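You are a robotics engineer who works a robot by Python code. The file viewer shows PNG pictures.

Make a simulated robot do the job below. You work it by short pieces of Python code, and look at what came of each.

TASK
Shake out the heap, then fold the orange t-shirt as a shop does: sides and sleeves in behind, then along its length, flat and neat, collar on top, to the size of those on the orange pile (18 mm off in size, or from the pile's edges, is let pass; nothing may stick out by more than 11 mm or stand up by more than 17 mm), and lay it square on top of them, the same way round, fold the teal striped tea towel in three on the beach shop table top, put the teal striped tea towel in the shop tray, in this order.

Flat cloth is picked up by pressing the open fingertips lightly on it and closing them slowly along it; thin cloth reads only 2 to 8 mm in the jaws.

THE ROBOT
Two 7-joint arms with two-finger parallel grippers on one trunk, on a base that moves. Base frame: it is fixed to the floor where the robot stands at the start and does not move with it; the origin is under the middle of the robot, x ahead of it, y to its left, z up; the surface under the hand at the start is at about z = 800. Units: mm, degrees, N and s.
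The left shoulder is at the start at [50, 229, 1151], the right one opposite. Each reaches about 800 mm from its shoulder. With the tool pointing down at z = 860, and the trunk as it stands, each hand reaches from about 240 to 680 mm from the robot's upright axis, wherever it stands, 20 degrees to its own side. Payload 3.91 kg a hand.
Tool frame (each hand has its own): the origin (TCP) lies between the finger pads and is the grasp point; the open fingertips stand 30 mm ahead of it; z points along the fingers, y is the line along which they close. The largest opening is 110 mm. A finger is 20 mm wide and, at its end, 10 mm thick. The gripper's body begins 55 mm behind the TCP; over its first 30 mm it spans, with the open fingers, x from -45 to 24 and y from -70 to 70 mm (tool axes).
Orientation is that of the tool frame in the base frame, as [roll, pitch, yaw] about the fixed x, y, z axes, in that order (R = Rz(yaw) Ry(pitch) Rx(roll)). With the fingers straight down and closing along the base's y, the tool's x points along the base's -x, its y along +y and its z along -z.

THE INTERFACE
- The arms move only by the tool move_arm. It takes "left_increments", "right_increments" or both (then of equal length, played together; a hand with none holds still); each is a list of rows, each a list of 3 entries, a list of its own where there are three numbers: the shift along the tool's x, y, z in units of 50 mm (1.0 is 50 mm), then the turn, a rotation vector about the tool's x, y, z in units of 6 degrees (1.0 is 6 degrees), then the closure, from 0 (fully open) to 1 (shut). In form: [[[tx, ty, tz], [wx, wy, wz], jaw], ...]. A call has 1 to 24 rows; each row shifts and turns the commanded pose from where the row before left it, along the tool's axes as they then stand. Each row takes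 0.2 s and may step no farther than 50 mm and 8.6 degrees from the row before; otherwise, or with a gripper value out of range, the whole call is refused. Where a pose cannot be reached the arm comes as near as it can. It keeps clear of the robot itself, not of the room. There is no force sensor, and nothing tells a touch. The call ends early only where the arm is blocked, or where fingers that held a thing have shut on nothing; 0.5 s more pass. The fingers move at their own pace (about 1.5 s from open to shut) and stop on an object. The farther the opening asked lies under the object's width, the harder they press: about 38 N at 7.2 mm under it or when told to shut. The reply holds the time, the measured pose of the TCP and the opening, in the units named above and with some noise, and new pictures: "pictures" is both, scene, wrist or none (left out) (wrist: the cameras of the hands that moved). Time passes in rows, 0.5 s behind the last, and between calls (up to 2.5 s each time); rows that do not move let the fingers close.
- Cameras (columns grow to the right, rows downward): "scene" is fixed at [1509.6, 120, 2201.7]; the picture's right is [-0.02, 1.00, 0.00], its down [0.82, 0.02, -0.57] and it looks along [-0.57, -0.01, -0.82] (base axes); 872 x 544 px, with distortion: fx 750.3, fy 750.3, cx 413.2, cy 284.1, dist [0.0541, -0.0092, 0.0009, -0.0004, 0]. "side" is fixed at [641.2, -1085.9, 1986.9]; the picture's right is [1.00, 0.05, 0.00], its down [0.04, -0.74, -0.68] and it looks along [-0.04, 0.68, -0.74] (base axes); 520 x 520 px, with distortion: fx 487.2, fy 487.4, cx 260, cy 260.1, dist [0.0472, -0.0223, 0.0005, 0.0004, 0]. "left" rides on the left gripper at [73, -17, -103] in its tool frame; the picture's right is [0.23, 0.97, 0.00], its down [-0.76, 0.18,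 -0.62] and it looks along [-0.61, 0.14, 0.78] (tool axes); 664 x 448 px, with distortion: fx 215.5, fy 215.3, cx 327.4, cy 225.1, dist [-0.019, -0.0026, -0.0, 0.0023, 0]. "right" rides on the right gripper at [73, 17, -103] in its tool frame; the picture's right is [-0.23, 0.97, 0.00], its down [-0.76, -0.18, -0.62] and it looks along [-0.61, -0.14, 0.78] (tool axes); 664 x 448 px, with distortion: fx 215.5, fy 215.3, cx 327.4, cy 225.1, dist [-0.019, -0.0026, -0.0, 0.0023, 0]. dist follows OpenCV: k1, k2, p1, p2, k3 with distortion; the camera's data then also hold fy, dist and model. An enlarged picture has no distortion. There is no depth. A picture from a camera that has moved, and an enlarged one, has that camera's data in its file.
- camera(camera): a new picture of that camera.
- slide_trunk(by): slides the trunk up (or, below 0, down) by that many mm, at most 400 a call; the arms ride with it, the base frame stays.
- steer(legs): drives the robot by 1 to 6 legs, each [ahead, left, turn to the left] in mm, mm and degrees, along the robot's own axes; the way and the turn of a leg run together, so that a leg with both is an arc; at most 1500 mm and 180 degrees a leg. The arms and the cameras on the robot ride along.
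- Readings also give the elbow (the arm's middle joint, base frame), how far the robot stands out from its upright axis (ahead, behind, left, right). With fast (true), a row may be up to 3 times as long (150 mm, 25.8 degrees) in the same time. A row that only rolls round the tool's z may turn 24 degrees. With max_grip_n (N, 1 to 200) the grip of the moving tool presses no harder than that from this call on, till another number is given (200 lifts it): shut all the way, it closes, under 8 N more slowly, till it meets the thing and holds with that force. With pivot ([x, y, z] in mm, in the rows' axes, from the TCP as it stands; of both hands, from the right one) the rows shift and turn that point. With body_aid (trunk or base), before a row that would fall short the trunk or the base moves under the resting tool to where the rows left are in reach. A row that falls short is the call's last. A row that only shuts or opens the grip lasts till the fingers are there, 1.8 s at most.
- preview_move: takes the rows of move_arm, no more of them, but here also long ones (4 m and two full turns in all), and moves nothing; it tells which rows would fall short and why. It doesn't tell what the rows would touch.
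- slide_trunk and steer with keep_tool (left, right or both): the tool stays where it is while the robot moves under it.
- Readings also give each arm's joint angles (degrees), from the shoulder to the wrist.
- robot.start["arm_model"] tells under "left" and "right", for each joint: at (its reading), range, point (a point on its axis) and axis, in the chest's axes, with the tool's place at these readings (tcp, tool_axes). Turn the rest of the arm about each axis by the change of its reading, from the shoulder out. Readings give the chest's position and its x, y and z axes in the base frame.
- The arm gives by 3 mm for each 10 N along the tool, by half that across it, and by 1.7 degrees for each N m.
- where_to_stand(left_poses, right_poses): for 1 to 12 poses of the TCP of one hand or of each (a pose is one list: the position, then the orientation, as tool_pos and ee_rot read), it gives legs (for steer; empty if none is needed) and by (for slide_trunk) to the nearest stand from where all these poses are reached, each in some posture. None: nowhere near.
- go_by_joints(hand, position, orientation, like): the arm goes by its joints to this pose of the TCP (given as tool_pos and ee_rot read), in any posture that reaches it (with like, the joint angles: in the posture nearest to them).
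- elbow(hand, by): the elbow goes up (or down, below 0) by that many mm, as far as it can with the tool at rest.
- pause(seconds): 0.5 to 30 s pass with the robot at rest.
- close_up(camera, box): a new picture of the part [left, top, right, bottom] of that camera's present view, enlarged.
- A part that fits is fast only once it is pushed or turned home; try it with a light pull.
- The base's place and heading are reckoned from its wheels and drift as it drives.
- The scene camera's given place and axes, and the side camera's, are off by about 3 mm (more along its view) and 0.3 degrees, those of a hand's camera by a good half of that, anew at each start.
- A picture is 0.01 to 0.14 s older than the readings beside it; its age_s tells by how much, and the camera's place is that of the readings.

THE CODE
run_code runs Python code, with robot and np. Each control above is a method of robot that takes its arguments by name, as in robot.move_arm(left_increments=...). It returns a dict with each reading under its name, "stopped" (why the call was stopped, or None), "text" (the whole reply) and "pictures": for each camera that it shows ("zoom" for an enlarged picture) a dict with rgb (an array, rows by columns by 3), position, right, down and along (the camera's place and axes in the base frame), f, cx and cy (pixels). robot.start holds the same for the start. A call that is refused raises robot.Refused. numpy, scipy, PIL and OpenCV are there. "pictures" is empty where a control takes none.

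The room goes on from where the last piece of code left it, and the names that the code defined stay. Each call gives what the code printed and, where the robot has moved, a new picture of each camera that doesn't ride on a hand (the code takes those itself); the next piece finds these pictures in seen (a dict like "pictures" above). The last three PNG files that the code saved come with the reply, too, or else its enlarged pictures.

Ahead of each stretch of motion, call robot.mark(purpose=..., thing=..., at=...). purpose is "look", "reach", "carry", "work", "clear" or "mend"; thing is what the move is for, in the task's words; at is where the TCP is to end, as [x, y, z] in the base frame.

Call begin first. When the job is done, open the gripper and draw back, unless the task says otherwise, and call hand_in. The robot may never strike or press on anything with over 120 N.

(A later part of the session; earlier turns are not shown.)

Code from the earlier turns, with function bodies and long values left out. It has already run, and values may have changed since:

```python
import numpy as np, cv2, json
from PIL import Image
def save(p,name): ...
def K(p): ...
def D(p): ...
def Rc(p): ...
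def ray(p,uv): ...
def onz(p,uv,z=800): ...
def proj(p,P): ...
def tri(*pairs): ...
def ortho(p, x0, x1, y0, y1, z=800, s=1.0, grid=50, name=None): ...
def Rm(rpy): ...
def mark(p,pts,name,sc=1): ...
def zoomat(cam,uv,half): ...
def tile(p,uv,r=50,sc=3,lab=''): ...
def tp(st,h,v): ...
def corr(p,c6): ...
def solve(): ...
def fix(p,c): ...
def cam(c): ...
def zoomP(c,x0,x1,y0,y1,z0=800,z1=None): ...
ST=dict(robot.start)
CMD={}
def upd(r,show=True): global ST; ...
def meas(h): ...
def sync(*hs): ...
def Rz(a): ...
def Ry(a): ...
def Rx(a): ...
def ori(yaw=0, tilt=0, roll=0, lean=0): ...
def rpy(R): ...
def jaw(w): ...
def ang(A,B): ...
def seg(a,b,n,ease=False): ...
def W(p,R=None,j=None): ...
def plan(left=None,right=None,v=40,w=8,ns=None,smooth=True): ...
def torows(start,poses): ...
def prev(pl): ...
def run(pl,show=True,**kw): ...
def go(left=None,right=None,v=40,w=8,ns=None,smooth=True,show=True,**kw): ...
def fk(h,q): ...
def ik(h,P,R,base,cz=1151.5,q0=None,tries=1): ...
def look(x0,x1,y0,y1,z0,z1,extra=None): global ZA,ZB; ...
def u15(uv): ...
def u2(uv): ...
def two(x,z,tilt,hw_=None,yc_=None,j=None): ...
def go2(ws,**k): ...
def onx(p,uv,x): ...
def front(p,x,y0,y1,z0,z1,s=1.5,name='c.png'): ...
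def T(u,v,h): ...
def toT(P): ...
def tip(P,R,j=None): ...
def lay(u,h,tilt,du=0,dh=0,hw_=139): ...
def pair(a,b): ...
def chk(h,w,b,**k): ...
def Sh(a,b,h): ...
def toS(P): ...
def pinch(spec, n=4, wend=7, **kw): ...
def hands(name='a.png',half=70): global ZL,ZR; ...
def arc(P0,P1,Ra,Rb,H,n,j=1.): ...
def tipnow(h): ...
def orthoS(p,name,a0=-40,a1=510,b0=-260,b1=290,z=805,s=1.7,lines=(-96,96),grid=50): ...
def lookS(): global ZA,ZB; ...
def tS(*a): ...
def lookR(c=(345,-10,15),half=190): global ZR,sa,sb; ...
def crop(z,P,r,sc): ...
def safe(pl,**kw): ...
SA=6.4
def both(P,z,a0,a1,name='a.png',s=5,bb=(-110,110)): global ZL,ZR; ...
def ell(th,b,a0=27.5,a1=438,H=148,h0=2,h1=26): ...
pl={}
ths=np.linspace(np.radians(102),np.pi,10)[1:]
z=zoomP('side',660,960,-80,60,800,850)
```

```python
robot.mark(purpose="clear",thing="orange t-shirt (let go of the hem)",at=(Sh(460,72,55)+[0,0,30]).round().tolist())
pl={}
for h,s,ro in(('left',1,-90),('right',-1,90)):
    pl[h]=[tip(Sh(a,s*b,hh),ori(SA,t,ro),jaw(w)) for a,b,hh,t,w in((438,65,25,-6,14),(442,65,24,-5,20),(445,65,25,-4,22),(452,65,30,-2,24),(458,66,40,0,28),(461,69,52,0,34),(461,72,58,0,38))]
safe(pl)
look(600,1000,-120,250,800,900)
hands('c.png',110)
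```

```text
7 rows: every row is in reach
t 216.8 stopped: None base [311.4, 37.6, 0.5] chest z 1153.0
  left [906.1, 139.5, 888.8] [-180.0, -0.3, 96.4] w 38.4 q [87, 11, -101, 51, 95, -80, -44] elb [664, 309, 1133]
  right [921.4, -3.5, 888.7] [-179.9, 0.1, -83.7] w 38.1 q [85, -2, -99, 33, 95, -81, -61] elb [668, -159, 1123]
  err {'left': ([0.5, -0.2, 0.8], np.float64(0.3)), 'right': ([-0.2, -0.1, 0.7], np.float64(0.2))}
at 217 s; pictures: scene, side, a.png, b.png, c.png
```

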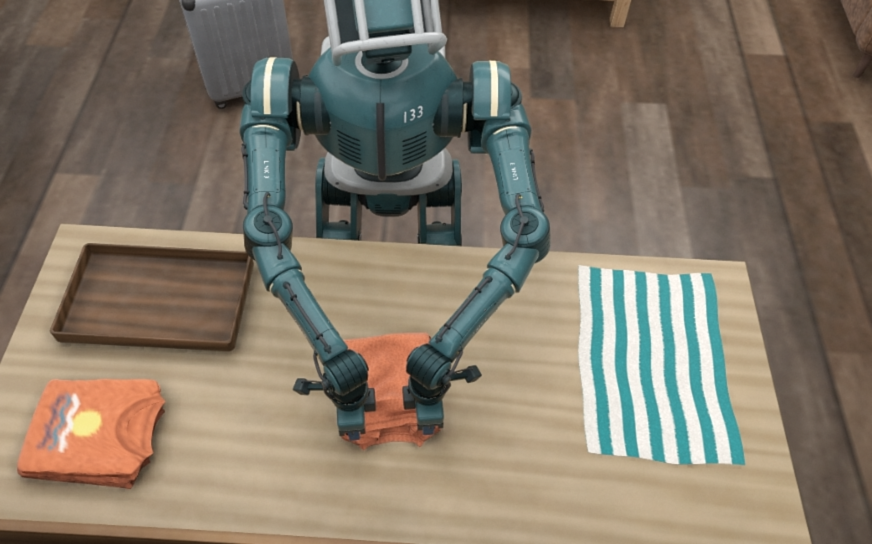

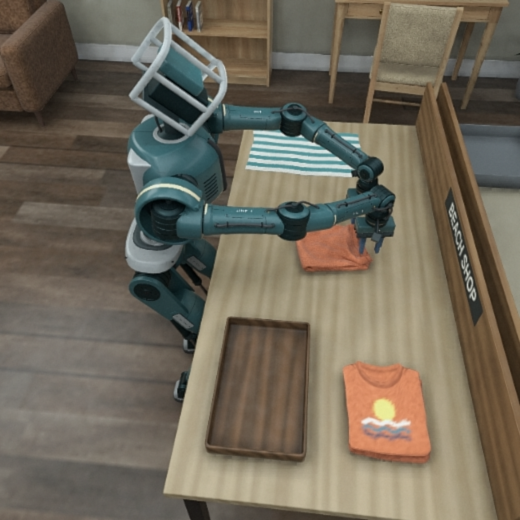

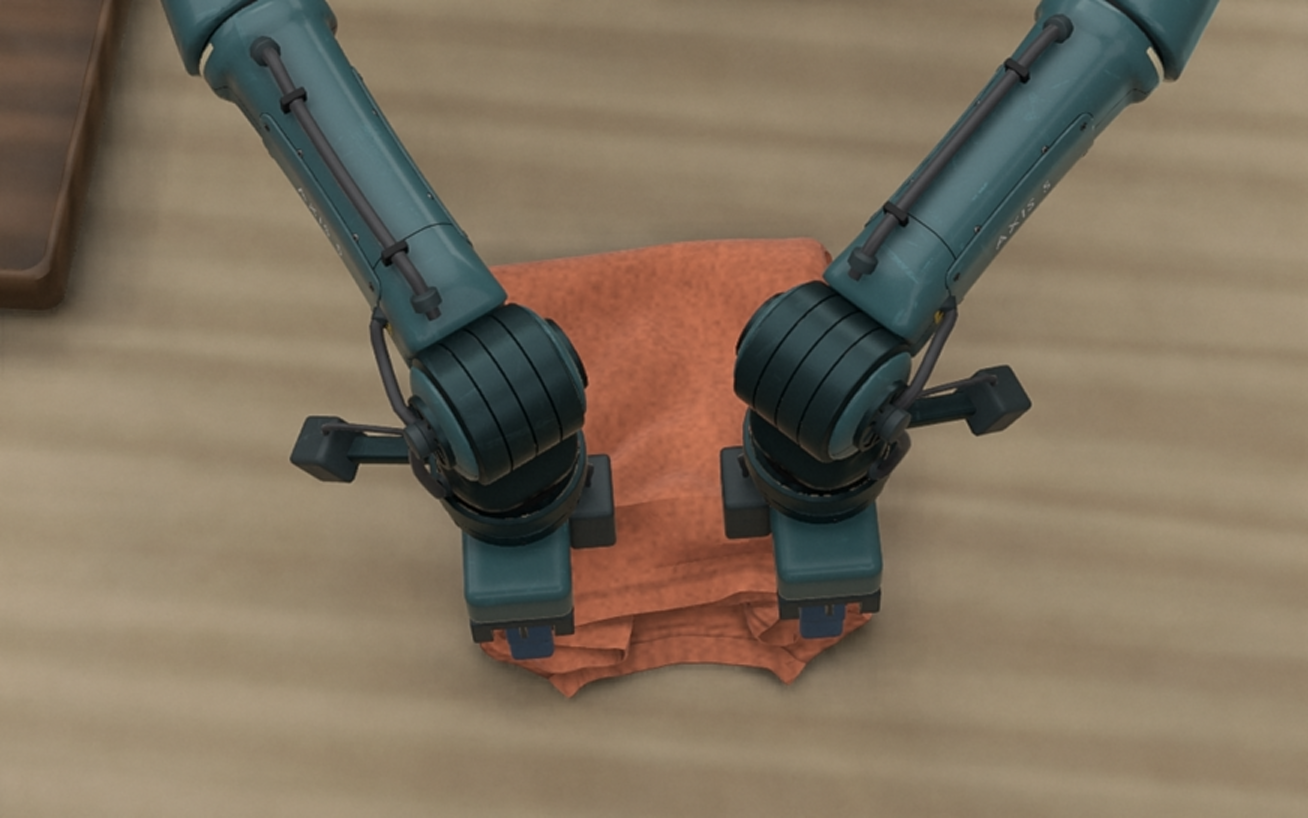

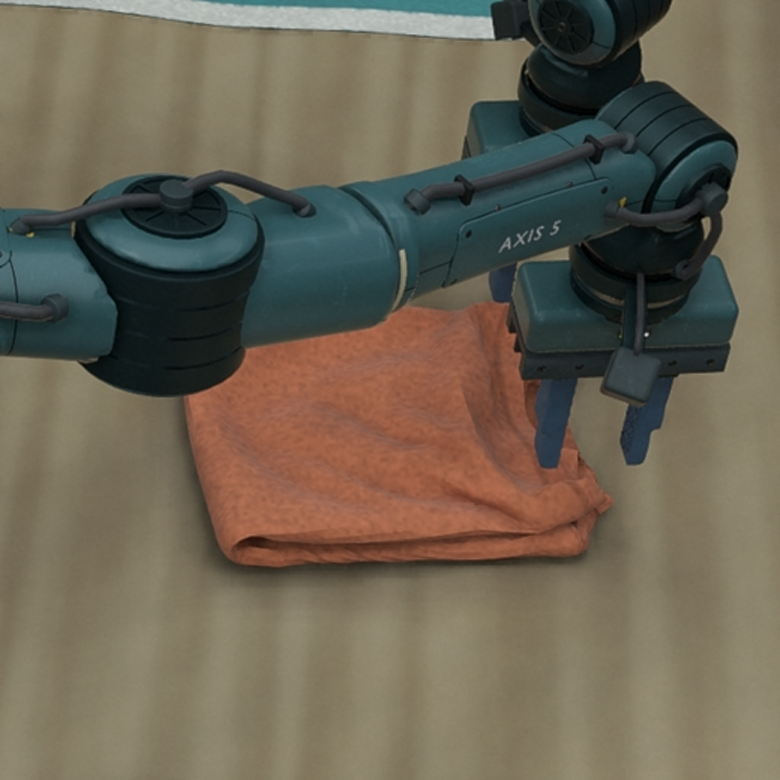

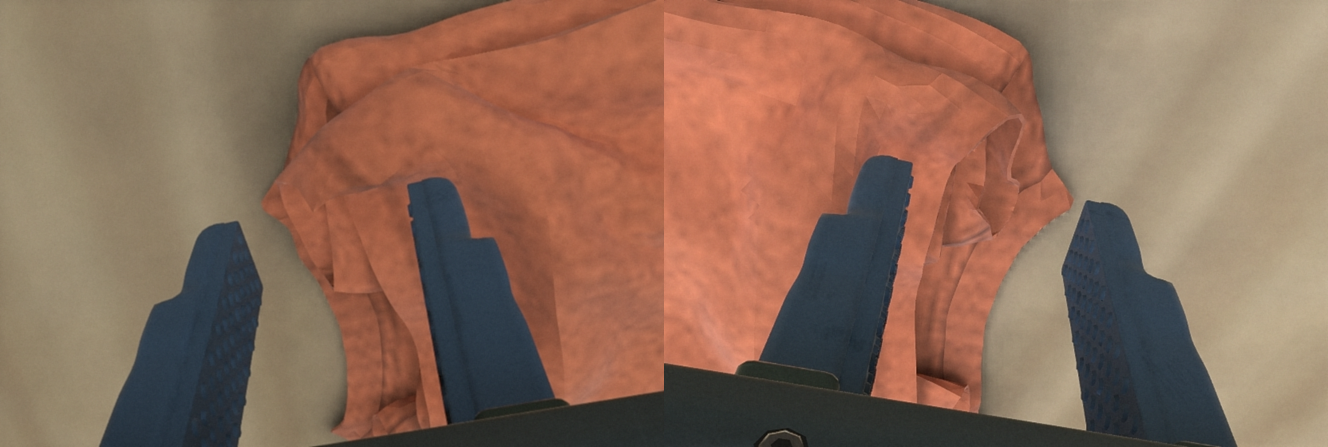

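```python
ims=[];ZH={}
for h,s in(('right',-1),('left',1)):
    p=cam(h);z=zoomat(h,proj(p,Sh(455,s*60,12))[0],62);ZH[h]=z;ims.append(cv2.resize(z['rgb'],None,fx=1.4,fy=1.4,interpolation=cv2.INTER_CUBIC))
Image.fromarray(np.vstack(ims)).save('a.png')
ZW={}
ims=[]
for h,s in(('right',-1),('left',1)):
    p=cam(h);z=zoomat(h,proj(p,Sh(430,s*30,12))[0],130);ZW[h]=z;ims.append(orthoS(z,None,380,510,-115,115,815,4.5,(),10)[0])
Image.fromarray(np.vstack(ims)).save('b.png')
z=zoomP('scene',880,960,-50,190,800,830);ZC=z;Image.fromarray(cv2.resize(z['rgb'],None,fx=1.5,fy=1.5,interpolation=cv2.INTER_CUBIC)).save('c.png')
```

```text
at 217 s; pictures: a.png, b.png, c.png
```

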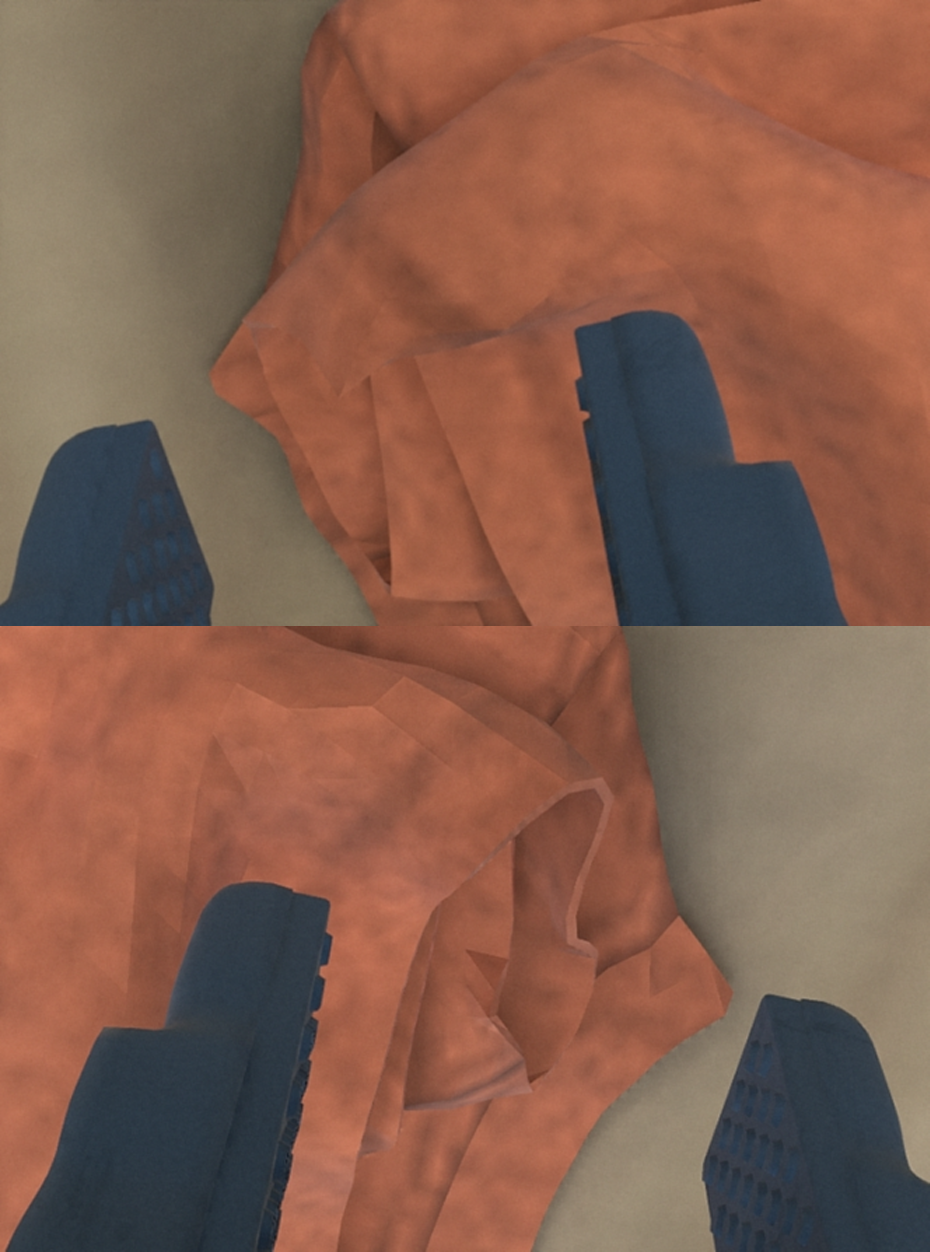

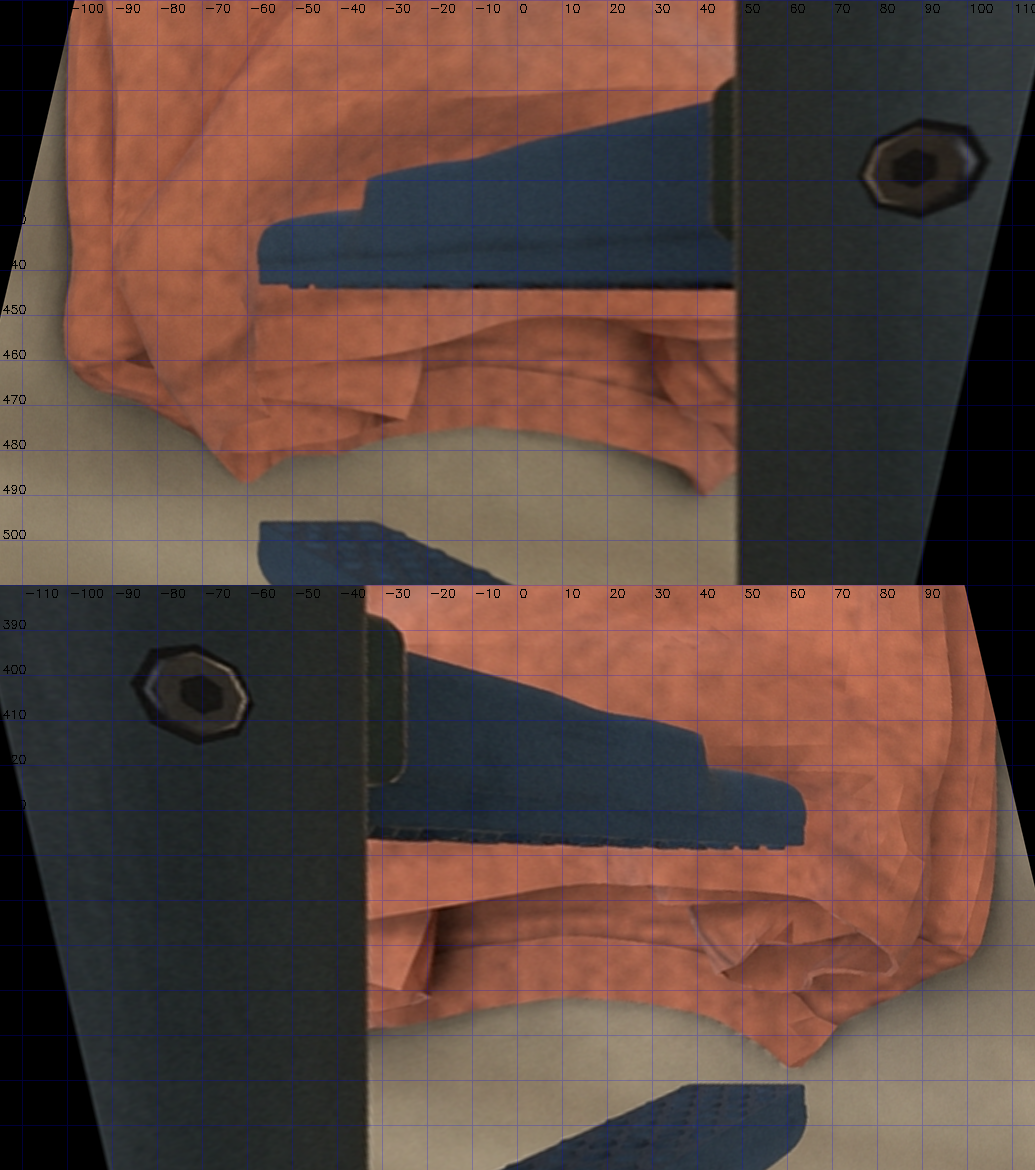

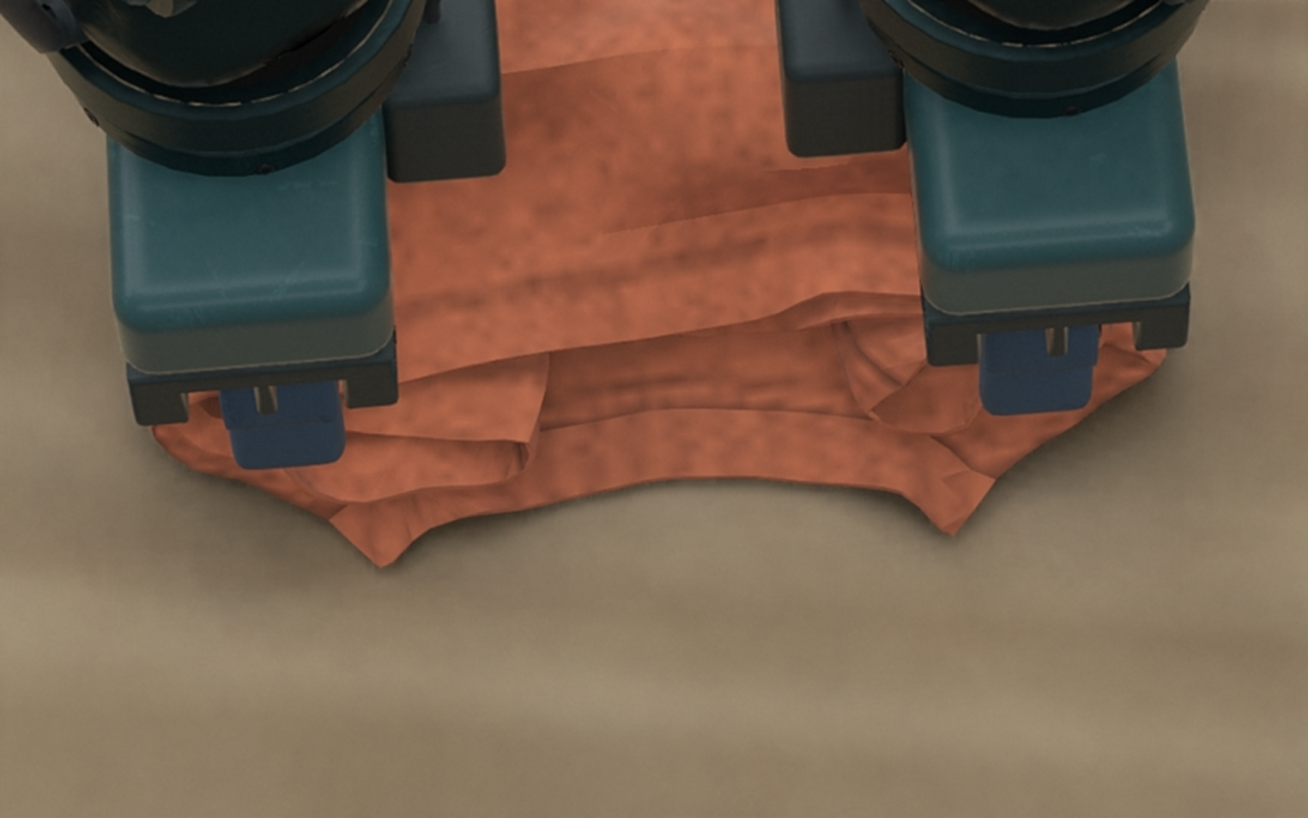

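```python
for b in ((311.4,37.6,0.5),(311.4,37.6,3)):
  for cz in (1153,1120,1080):
    print(b,cz,[ik(h,*tip(Sh(457,bb,4),R)[:2],b,cz=cz)[:2] for h,bb,R in(('left',70,ori(SA,-7,-90)),('right',-70,ori(SA,-7,90)))])
pl=plan(left=[tip(Sh(457,70,4),ori(SA,-7,-90),jaw(55))],right=[tip(Sh(457,-70,4),ori(SA,-7,90),jaw(55))],v=15)
prev(pl)
print(robot.where_to_stand(left_poses=[list(tip(Sh(457,70,4),ori(SA,-7,-90))[0])+rpy(ori(SA,-7,-90))],right_poses=[list(tip(Sh(457,-70,4),ori(SA,-7,90))[0])+rpy(ori(SA,-7,90))])['text'])
```

```text
(311.4, 37.6, 0.5) 1153 [(0.0, [76, 3, -85, 32, 83, -86, -55]), (9.5, [77, -14, -93, 8, 90, -82, -74])]
(311.4, 37.6, 0.5) 1120 [(0.0, [80, 5, -88, 37, 87, -88, -52]), (5.5, [80, -14, -89, 8, 87, -87, -74])]
(311.4, 37.6, 0.5) 1080 [(0.0, [84, 7, -91, 41, 92, -90, -50]), (2.1, [84, -14, -83, 8, 83, -91, -74])]
(311.4, 37.6, 3) 1153 [(0.0, [75, -5, -80, 20, 78, -86, -61]), (2.8, [77, -11, -88, 8, 86, -84, -74])]
(311.4, 37.6, 3) 1120 [(0.0, [79, -1, -85, 28, 84, -89, -57]), (0.1, [79, -7, -80, 17, 78, -89, -70])]
(311.4, 37.6, 3) 1080 [(0.0, [84, 1, -89, 33, 90, -91, -54]), (0.0, [83, -3, -86, 25, 86, -92, -65])]
4 rows: right hand would fall short: row 3, 4 (row 3: the arm is stretched; short by 13.0 mm and 2.0 degrees; no clear posture reaches the last pose from here; it does with the base 100.0 mm ahead and 0.0 to the left; it does with the tool turned by [3.0, -30.0, 0.0] degrees about the base axes; with body_aid the robot looks for a place from which the rows are in reach)
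legs: None
by: None
at 217 s; pictures: scene, side
```

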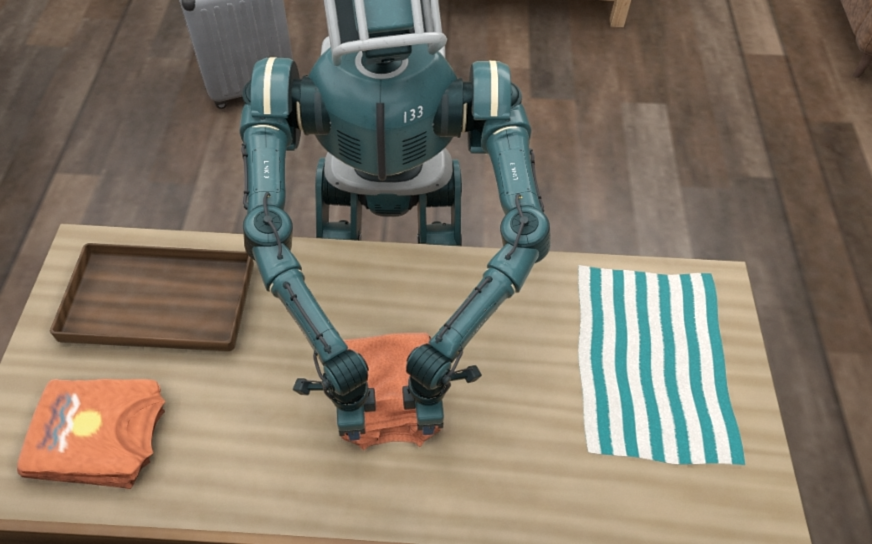

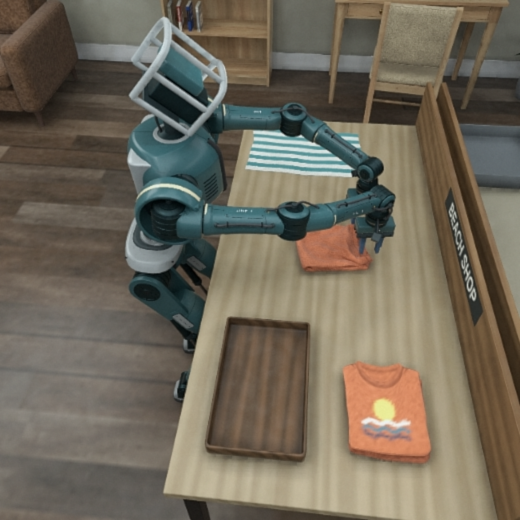

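```python
look(150,560,-200,280,450,1050)
print(ST['stands out'])
```

```text
[670.0, 300.0, 340.0, 300.0]
at 217 s; pictures: a.png, b.png
```

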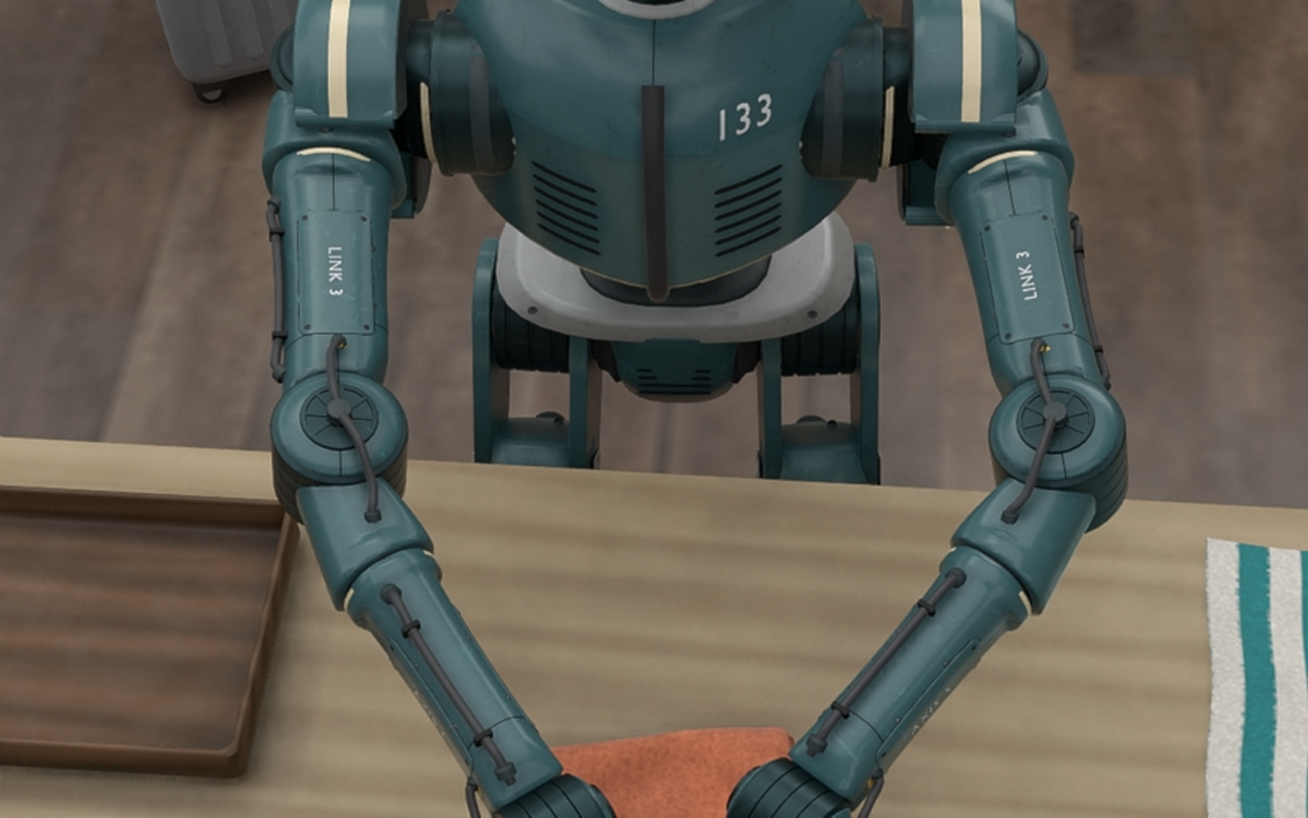

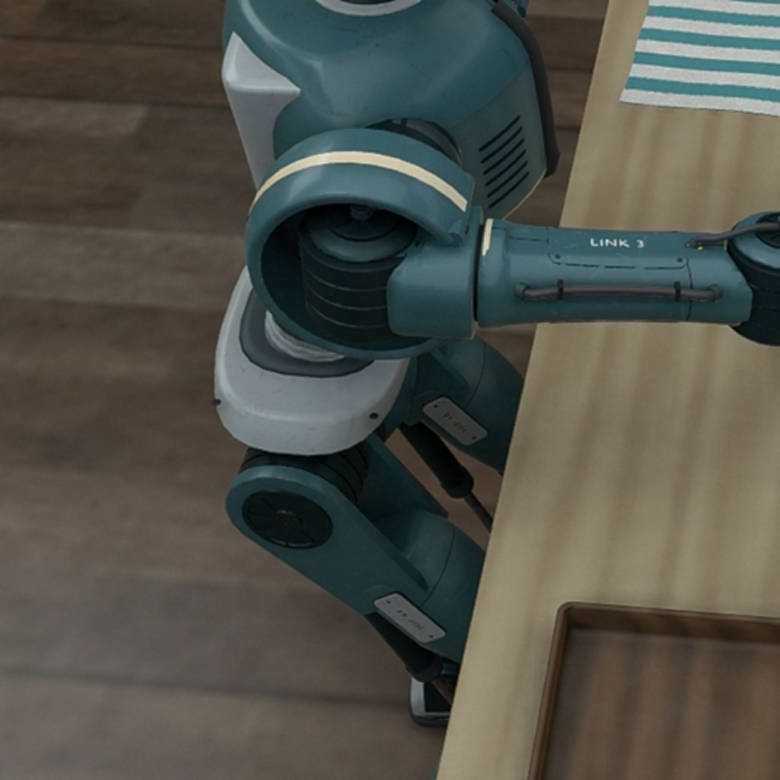

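```python
def ony(p,uv,y):
    d=ray(p,uv)[0];o=np.array(p['position'],float);return (o+d*(y-o[1])/d[1]).round(0)
print('hip outer plate y',[onz(ZA,u15((475,330)),z).round(0) for z in(760,800)],[onz(ZA,u15((879,330)),z).round(0) for z in(760,800)])
for n,uv,y in(('hip axis',(287,518),-100),('pelvis front',(405,380),-30),('plate top',(335,492),-100),('plate top2',(420,585),-100),('thigh top',(425,512),-55),('thigh top',(484,552),-55),('label',(410,617),-102),('L thigh',(480,340),130),('L thigh',(522,378),130),('chest',(558,170),38)):
    print(n,ony(ZB,u15(uv),y))
```

```text
hip outer plate y [array([ 241., -147.,  760.]), array([ 276., -140.,  800.])] [array([232., 220., 760.]), array([267., 217., 800.])]
hip axis [ 210. -100.  732.]
pelvis front [329. -30. 859.]
plate top [ 264. -100.  775.]
plate top2 [ 329. -100.  632.]
thigh top [333. -55. 694.]
thigh top [388. -55. 633.]
label [ 312. -102.  578.]
L thigh [369. 130. 755.]
L thigh [410. 130. 699.]
chest [ 477.   38. 1062.]
at 217 s; pictures: none, as the robot has not moved
```

```python
robot.mark(purpose="reach",thing="orange t-shirt (folded, at the shoulders)",at=(Sh(457,70,4)+[0,0,30]).round().tolist())
r=robot.slide_trunk(by=-70,keep_tool='both');upd(r)
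if not r['stopped']:
    r=robot.steer(legs=[[22,0,1.5]],keep_tool='both');upd(r)
sync()
print([toS(tipnow(h)) for h in('left','right')])
look(150,560,-200,280,450,1050)
```

```text
t 218.8 stopped: None base [311.4, 37.6, 0.5] chest z 1083.7
  left [905.7, 139.1, 888.3] [180.0, -0.2, 96.3] w 38.4 q [94, 12, -100, 53, 98, -85, -44] elb [664, 315, 1101]
  right [921.8, -3.9, 888.9] [180.0, 0.2, -83.7] w 38.1 q [92, 0, -99, 36, 99, -86, -60] elb [670, -168, 1094]
t 220.7 stopped: stopped in leg 1: the robot was blocked (the scanner: something stands in the base's way); the commanded pose is now the measured one base [311.4, 37.6, 0.5] chest z 1083.7
  left [905.3, 139.0, 888.0] [180.0, -0.2, 96.3] w 38.4 q [94, 12, -100, 53, 98, -85, -44] elb [664, 315, 1100]
  right [921.7, -3.7, 888.6] [180.0, 0.2, -83.7] w 38.1 q [92, 0, -99, 36, 99, -86, -60] elb [670, -168, 1094]
[array([460.7,  71.4,  58. ]), array([461.1, -72.2,  58.6])]
at 221 s; pictures: scene, side, a.png, b.png
```

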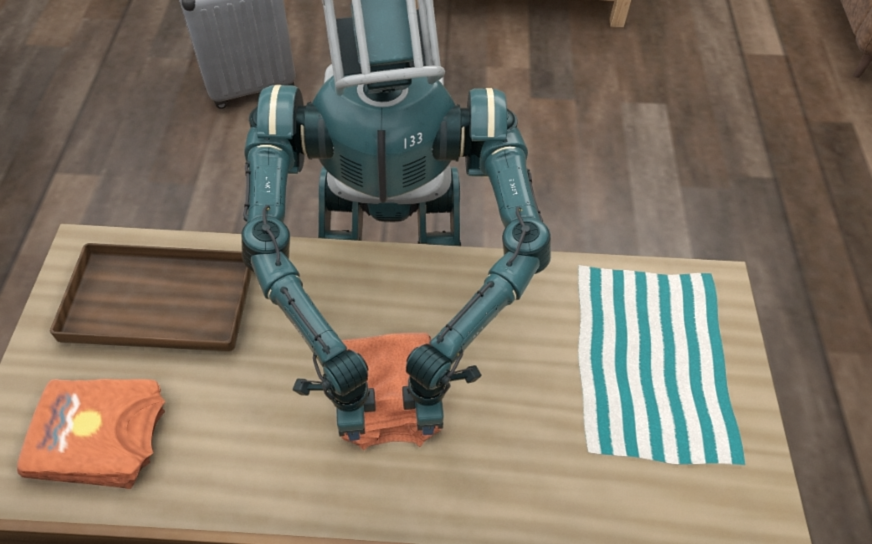

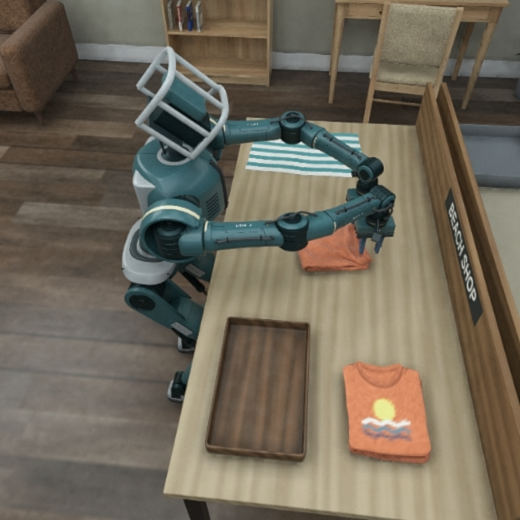

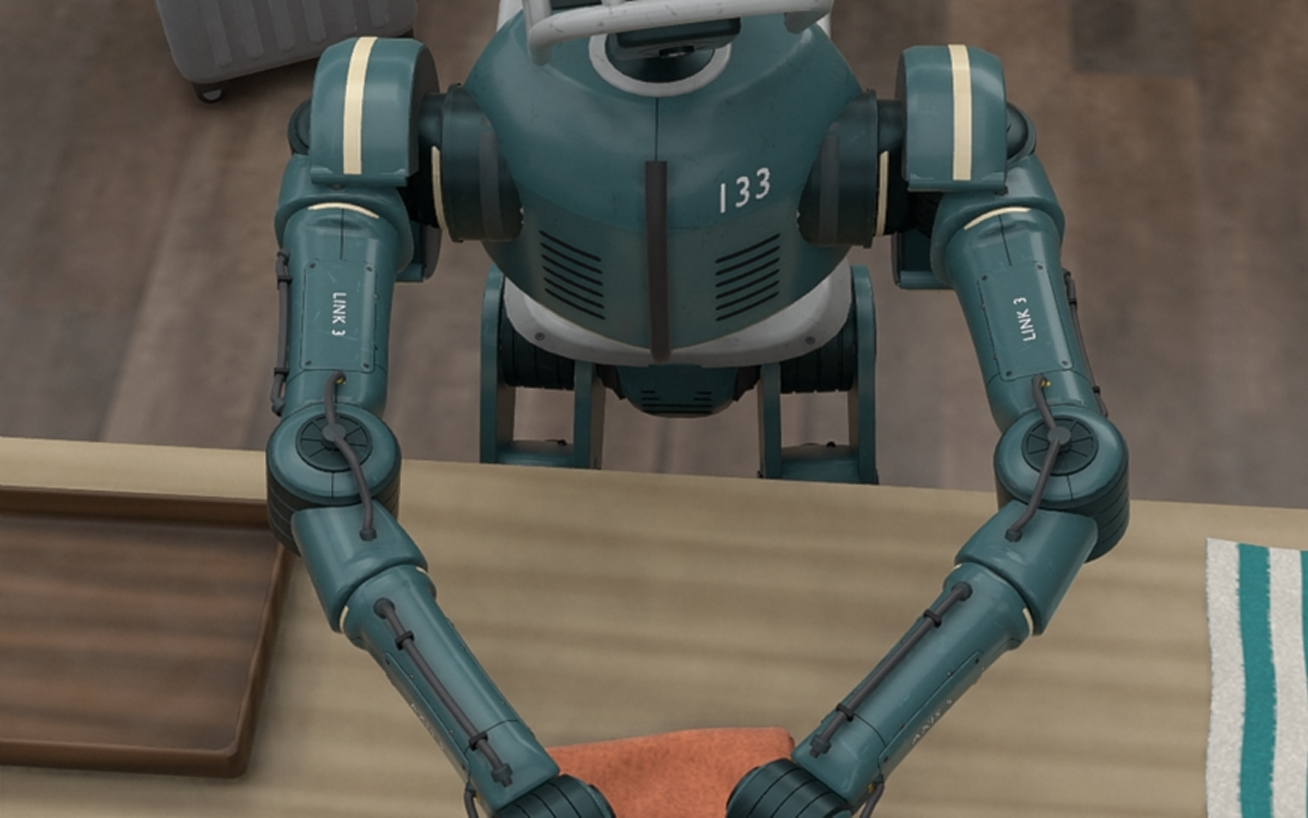

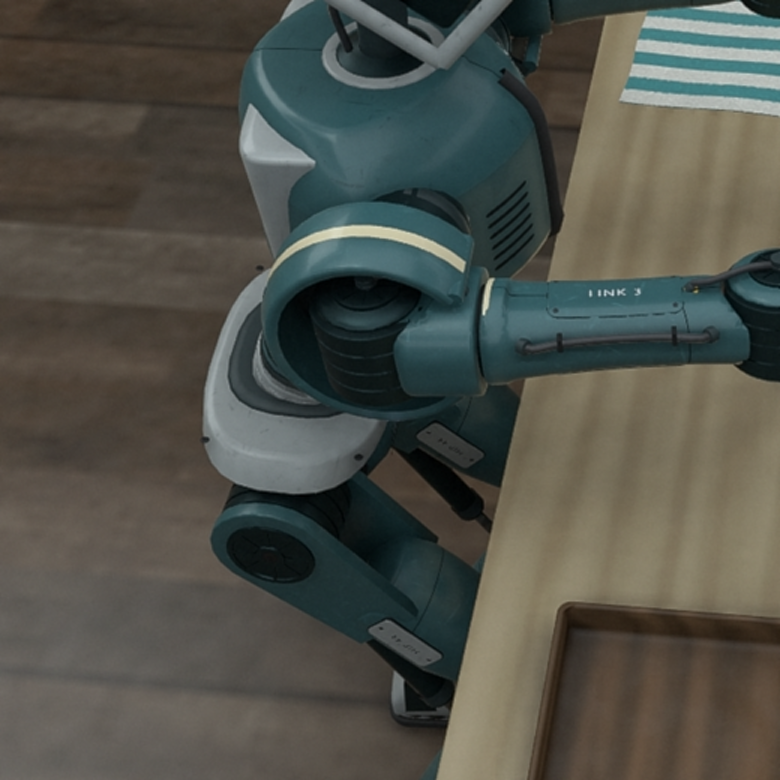

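```python
PL=ori(SA,-7,-90,12);PR=ori(SA,-7,90,12)
print(PL[:,2].round(3),PL[:,1].round(3),PR[:,1].round(3))
pl=plan(left=[tip(Sh(459,74,34),PL,jaw(54)),tip(Sh(459,73,16),PL),tip(Sh(459,73,7.5),PL)],right=[tip(Sh(459,-68,33),PR,jaw(54)),tip(Sh(459,-68,15),PR),tip(Sh(459,-68,6),PR)],ns=[3,2,2])
safe(pl)
hands('c.png',100)
look(780,1000,-60,200,800,880)
```

```text
[-0.142  0.193 -0.971] [ 0.986  0.111 -0.122] [-0.986 -0.111  0.122]
7 rows: every row is in reach
t 222.5 stopped: None base [311.4, 37.6, 0.5] chest z 1083.0
  left [907.6, 135.1, 838.9] [-172.6, -11.9, 95.0] w 54.1 q [87, -5, -104, 23, 95, -94, -56] elb [664, 220, 1062]
  right [922.6, -5.9, 836.5] [173.0, 11.8, -84.9] w 54.1 q [85, -9, -97, 10, 108, -88, -78] elb [661, -122, 1052]
  err {'left': ([-0.1, 0.4, 2.3], np.float64(0.3)), 'right': ([-0.8, -0.5, 1.4], np.float64(0.2))}
at 223 s; pictures: scene, side, c.png, a.png, b.png
```

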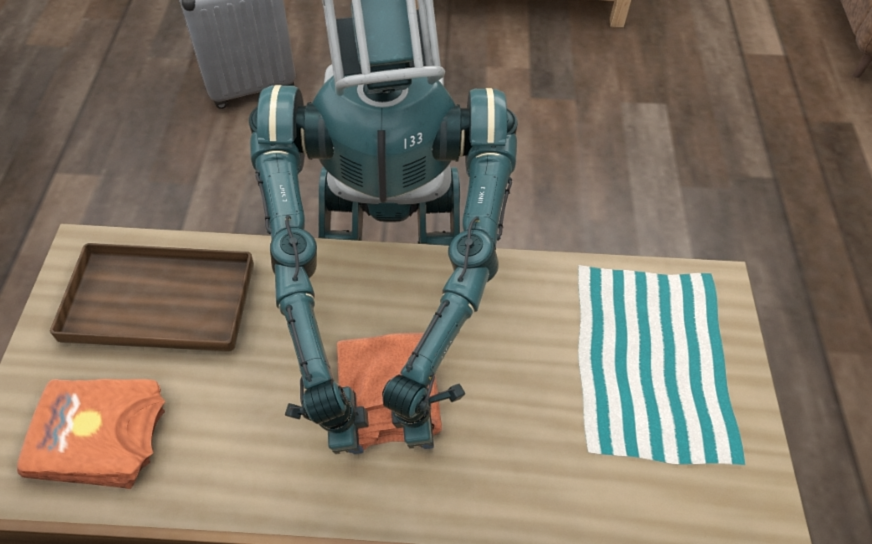

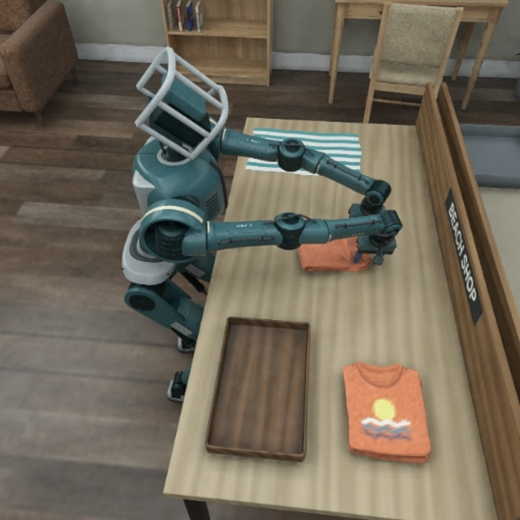

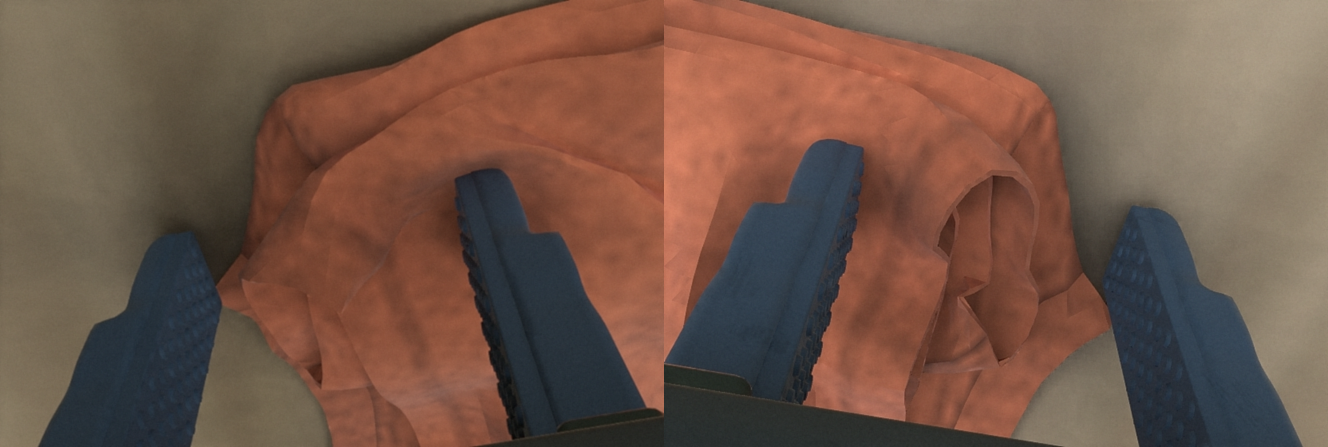

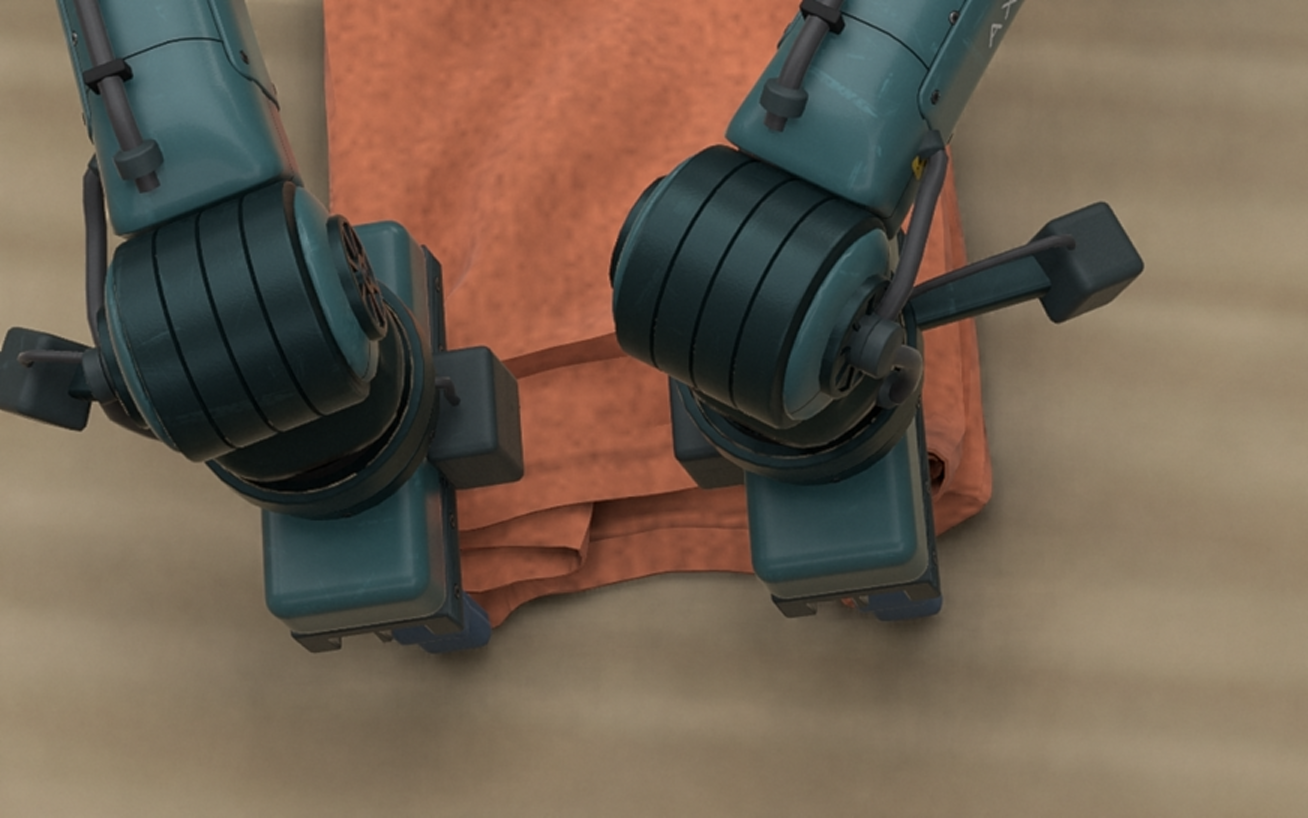

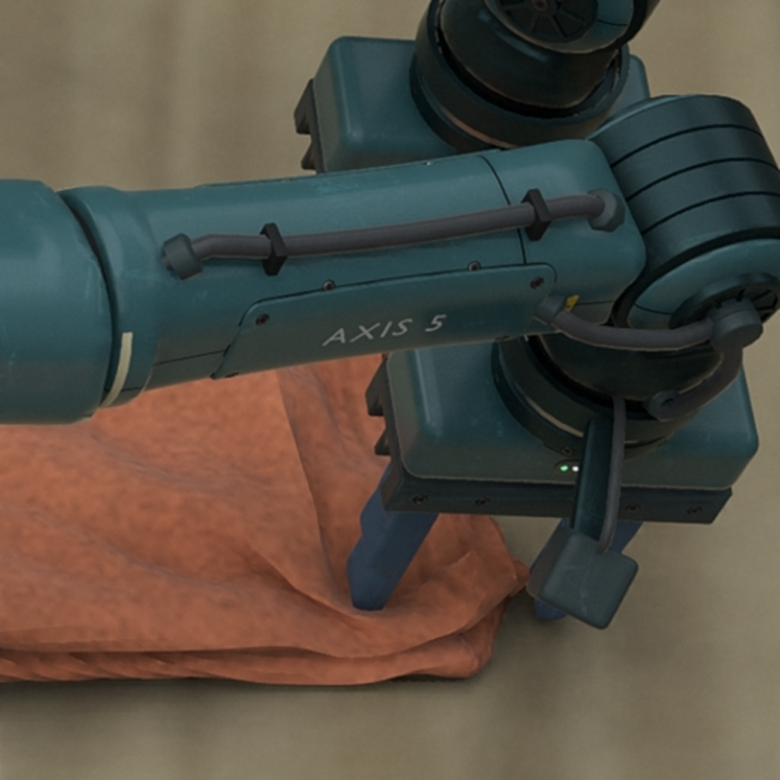

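```python
robot.mark(purpose="work",thing="orange t-shirt (pinch all layers at the shoulders)",at=(Sh(436,70,9)+[0,0,30]).round().tolist())
pl={}
for h,s,ro,ex in(('left',1,-90,-1.5),('right',-1,90,0)):
    P0=tipnow(h);R=CMD[h][1];F=P0-s*R[:,1]*27   # inner finger's tip edge
    out=[]
    for w,t,dz in((48,-7.8,-.3),(41,-8.7,-.6),(34,-9.6,-.6),(27,-10.5,-.5),(20,-11,-.2),(13,-11,0),(8,-11,0),(8,-11,0),(8,-11,0)):
        Rn=ori(SA,t+ex*(w>15),ro,12);out.append(tip(F+s*Rn[:,1]*w/2+[0,0,dz],Rn,jaw(w) if w>9 else 1.))
    pl[h]=out
safe(pl,max_grip_n=15)
hands('c.png',100)
look(780,1000,-60,200,800,880)
```

```text
9 rows: every row is in reach
t 226.3 stopped: None base [311.4, 37.6, 0.5] chest z 1083.5
  left [886.2, 131.6, 841.4] [-168.4, -11.7, 93.9] w 10.5 q [87, -2, -102, 31, 97, -98, -53] elb [666, 239, 1064]
  right [902.3, -7.9, 839.9] [168.8, 11.7, -85.8] w 6.8 q [85, -2, -95, 25, 107, -90, -69] elb [668, -160, 1055]
  err {'left': ([-0.8, -0.8, 2.6], np.float64(0.4)), 'right': ([-0.4, -0.1, 2.6], np.float64(0.1))}
at 227 s; pictures: scene, side, c.png, a.png, b.png
```

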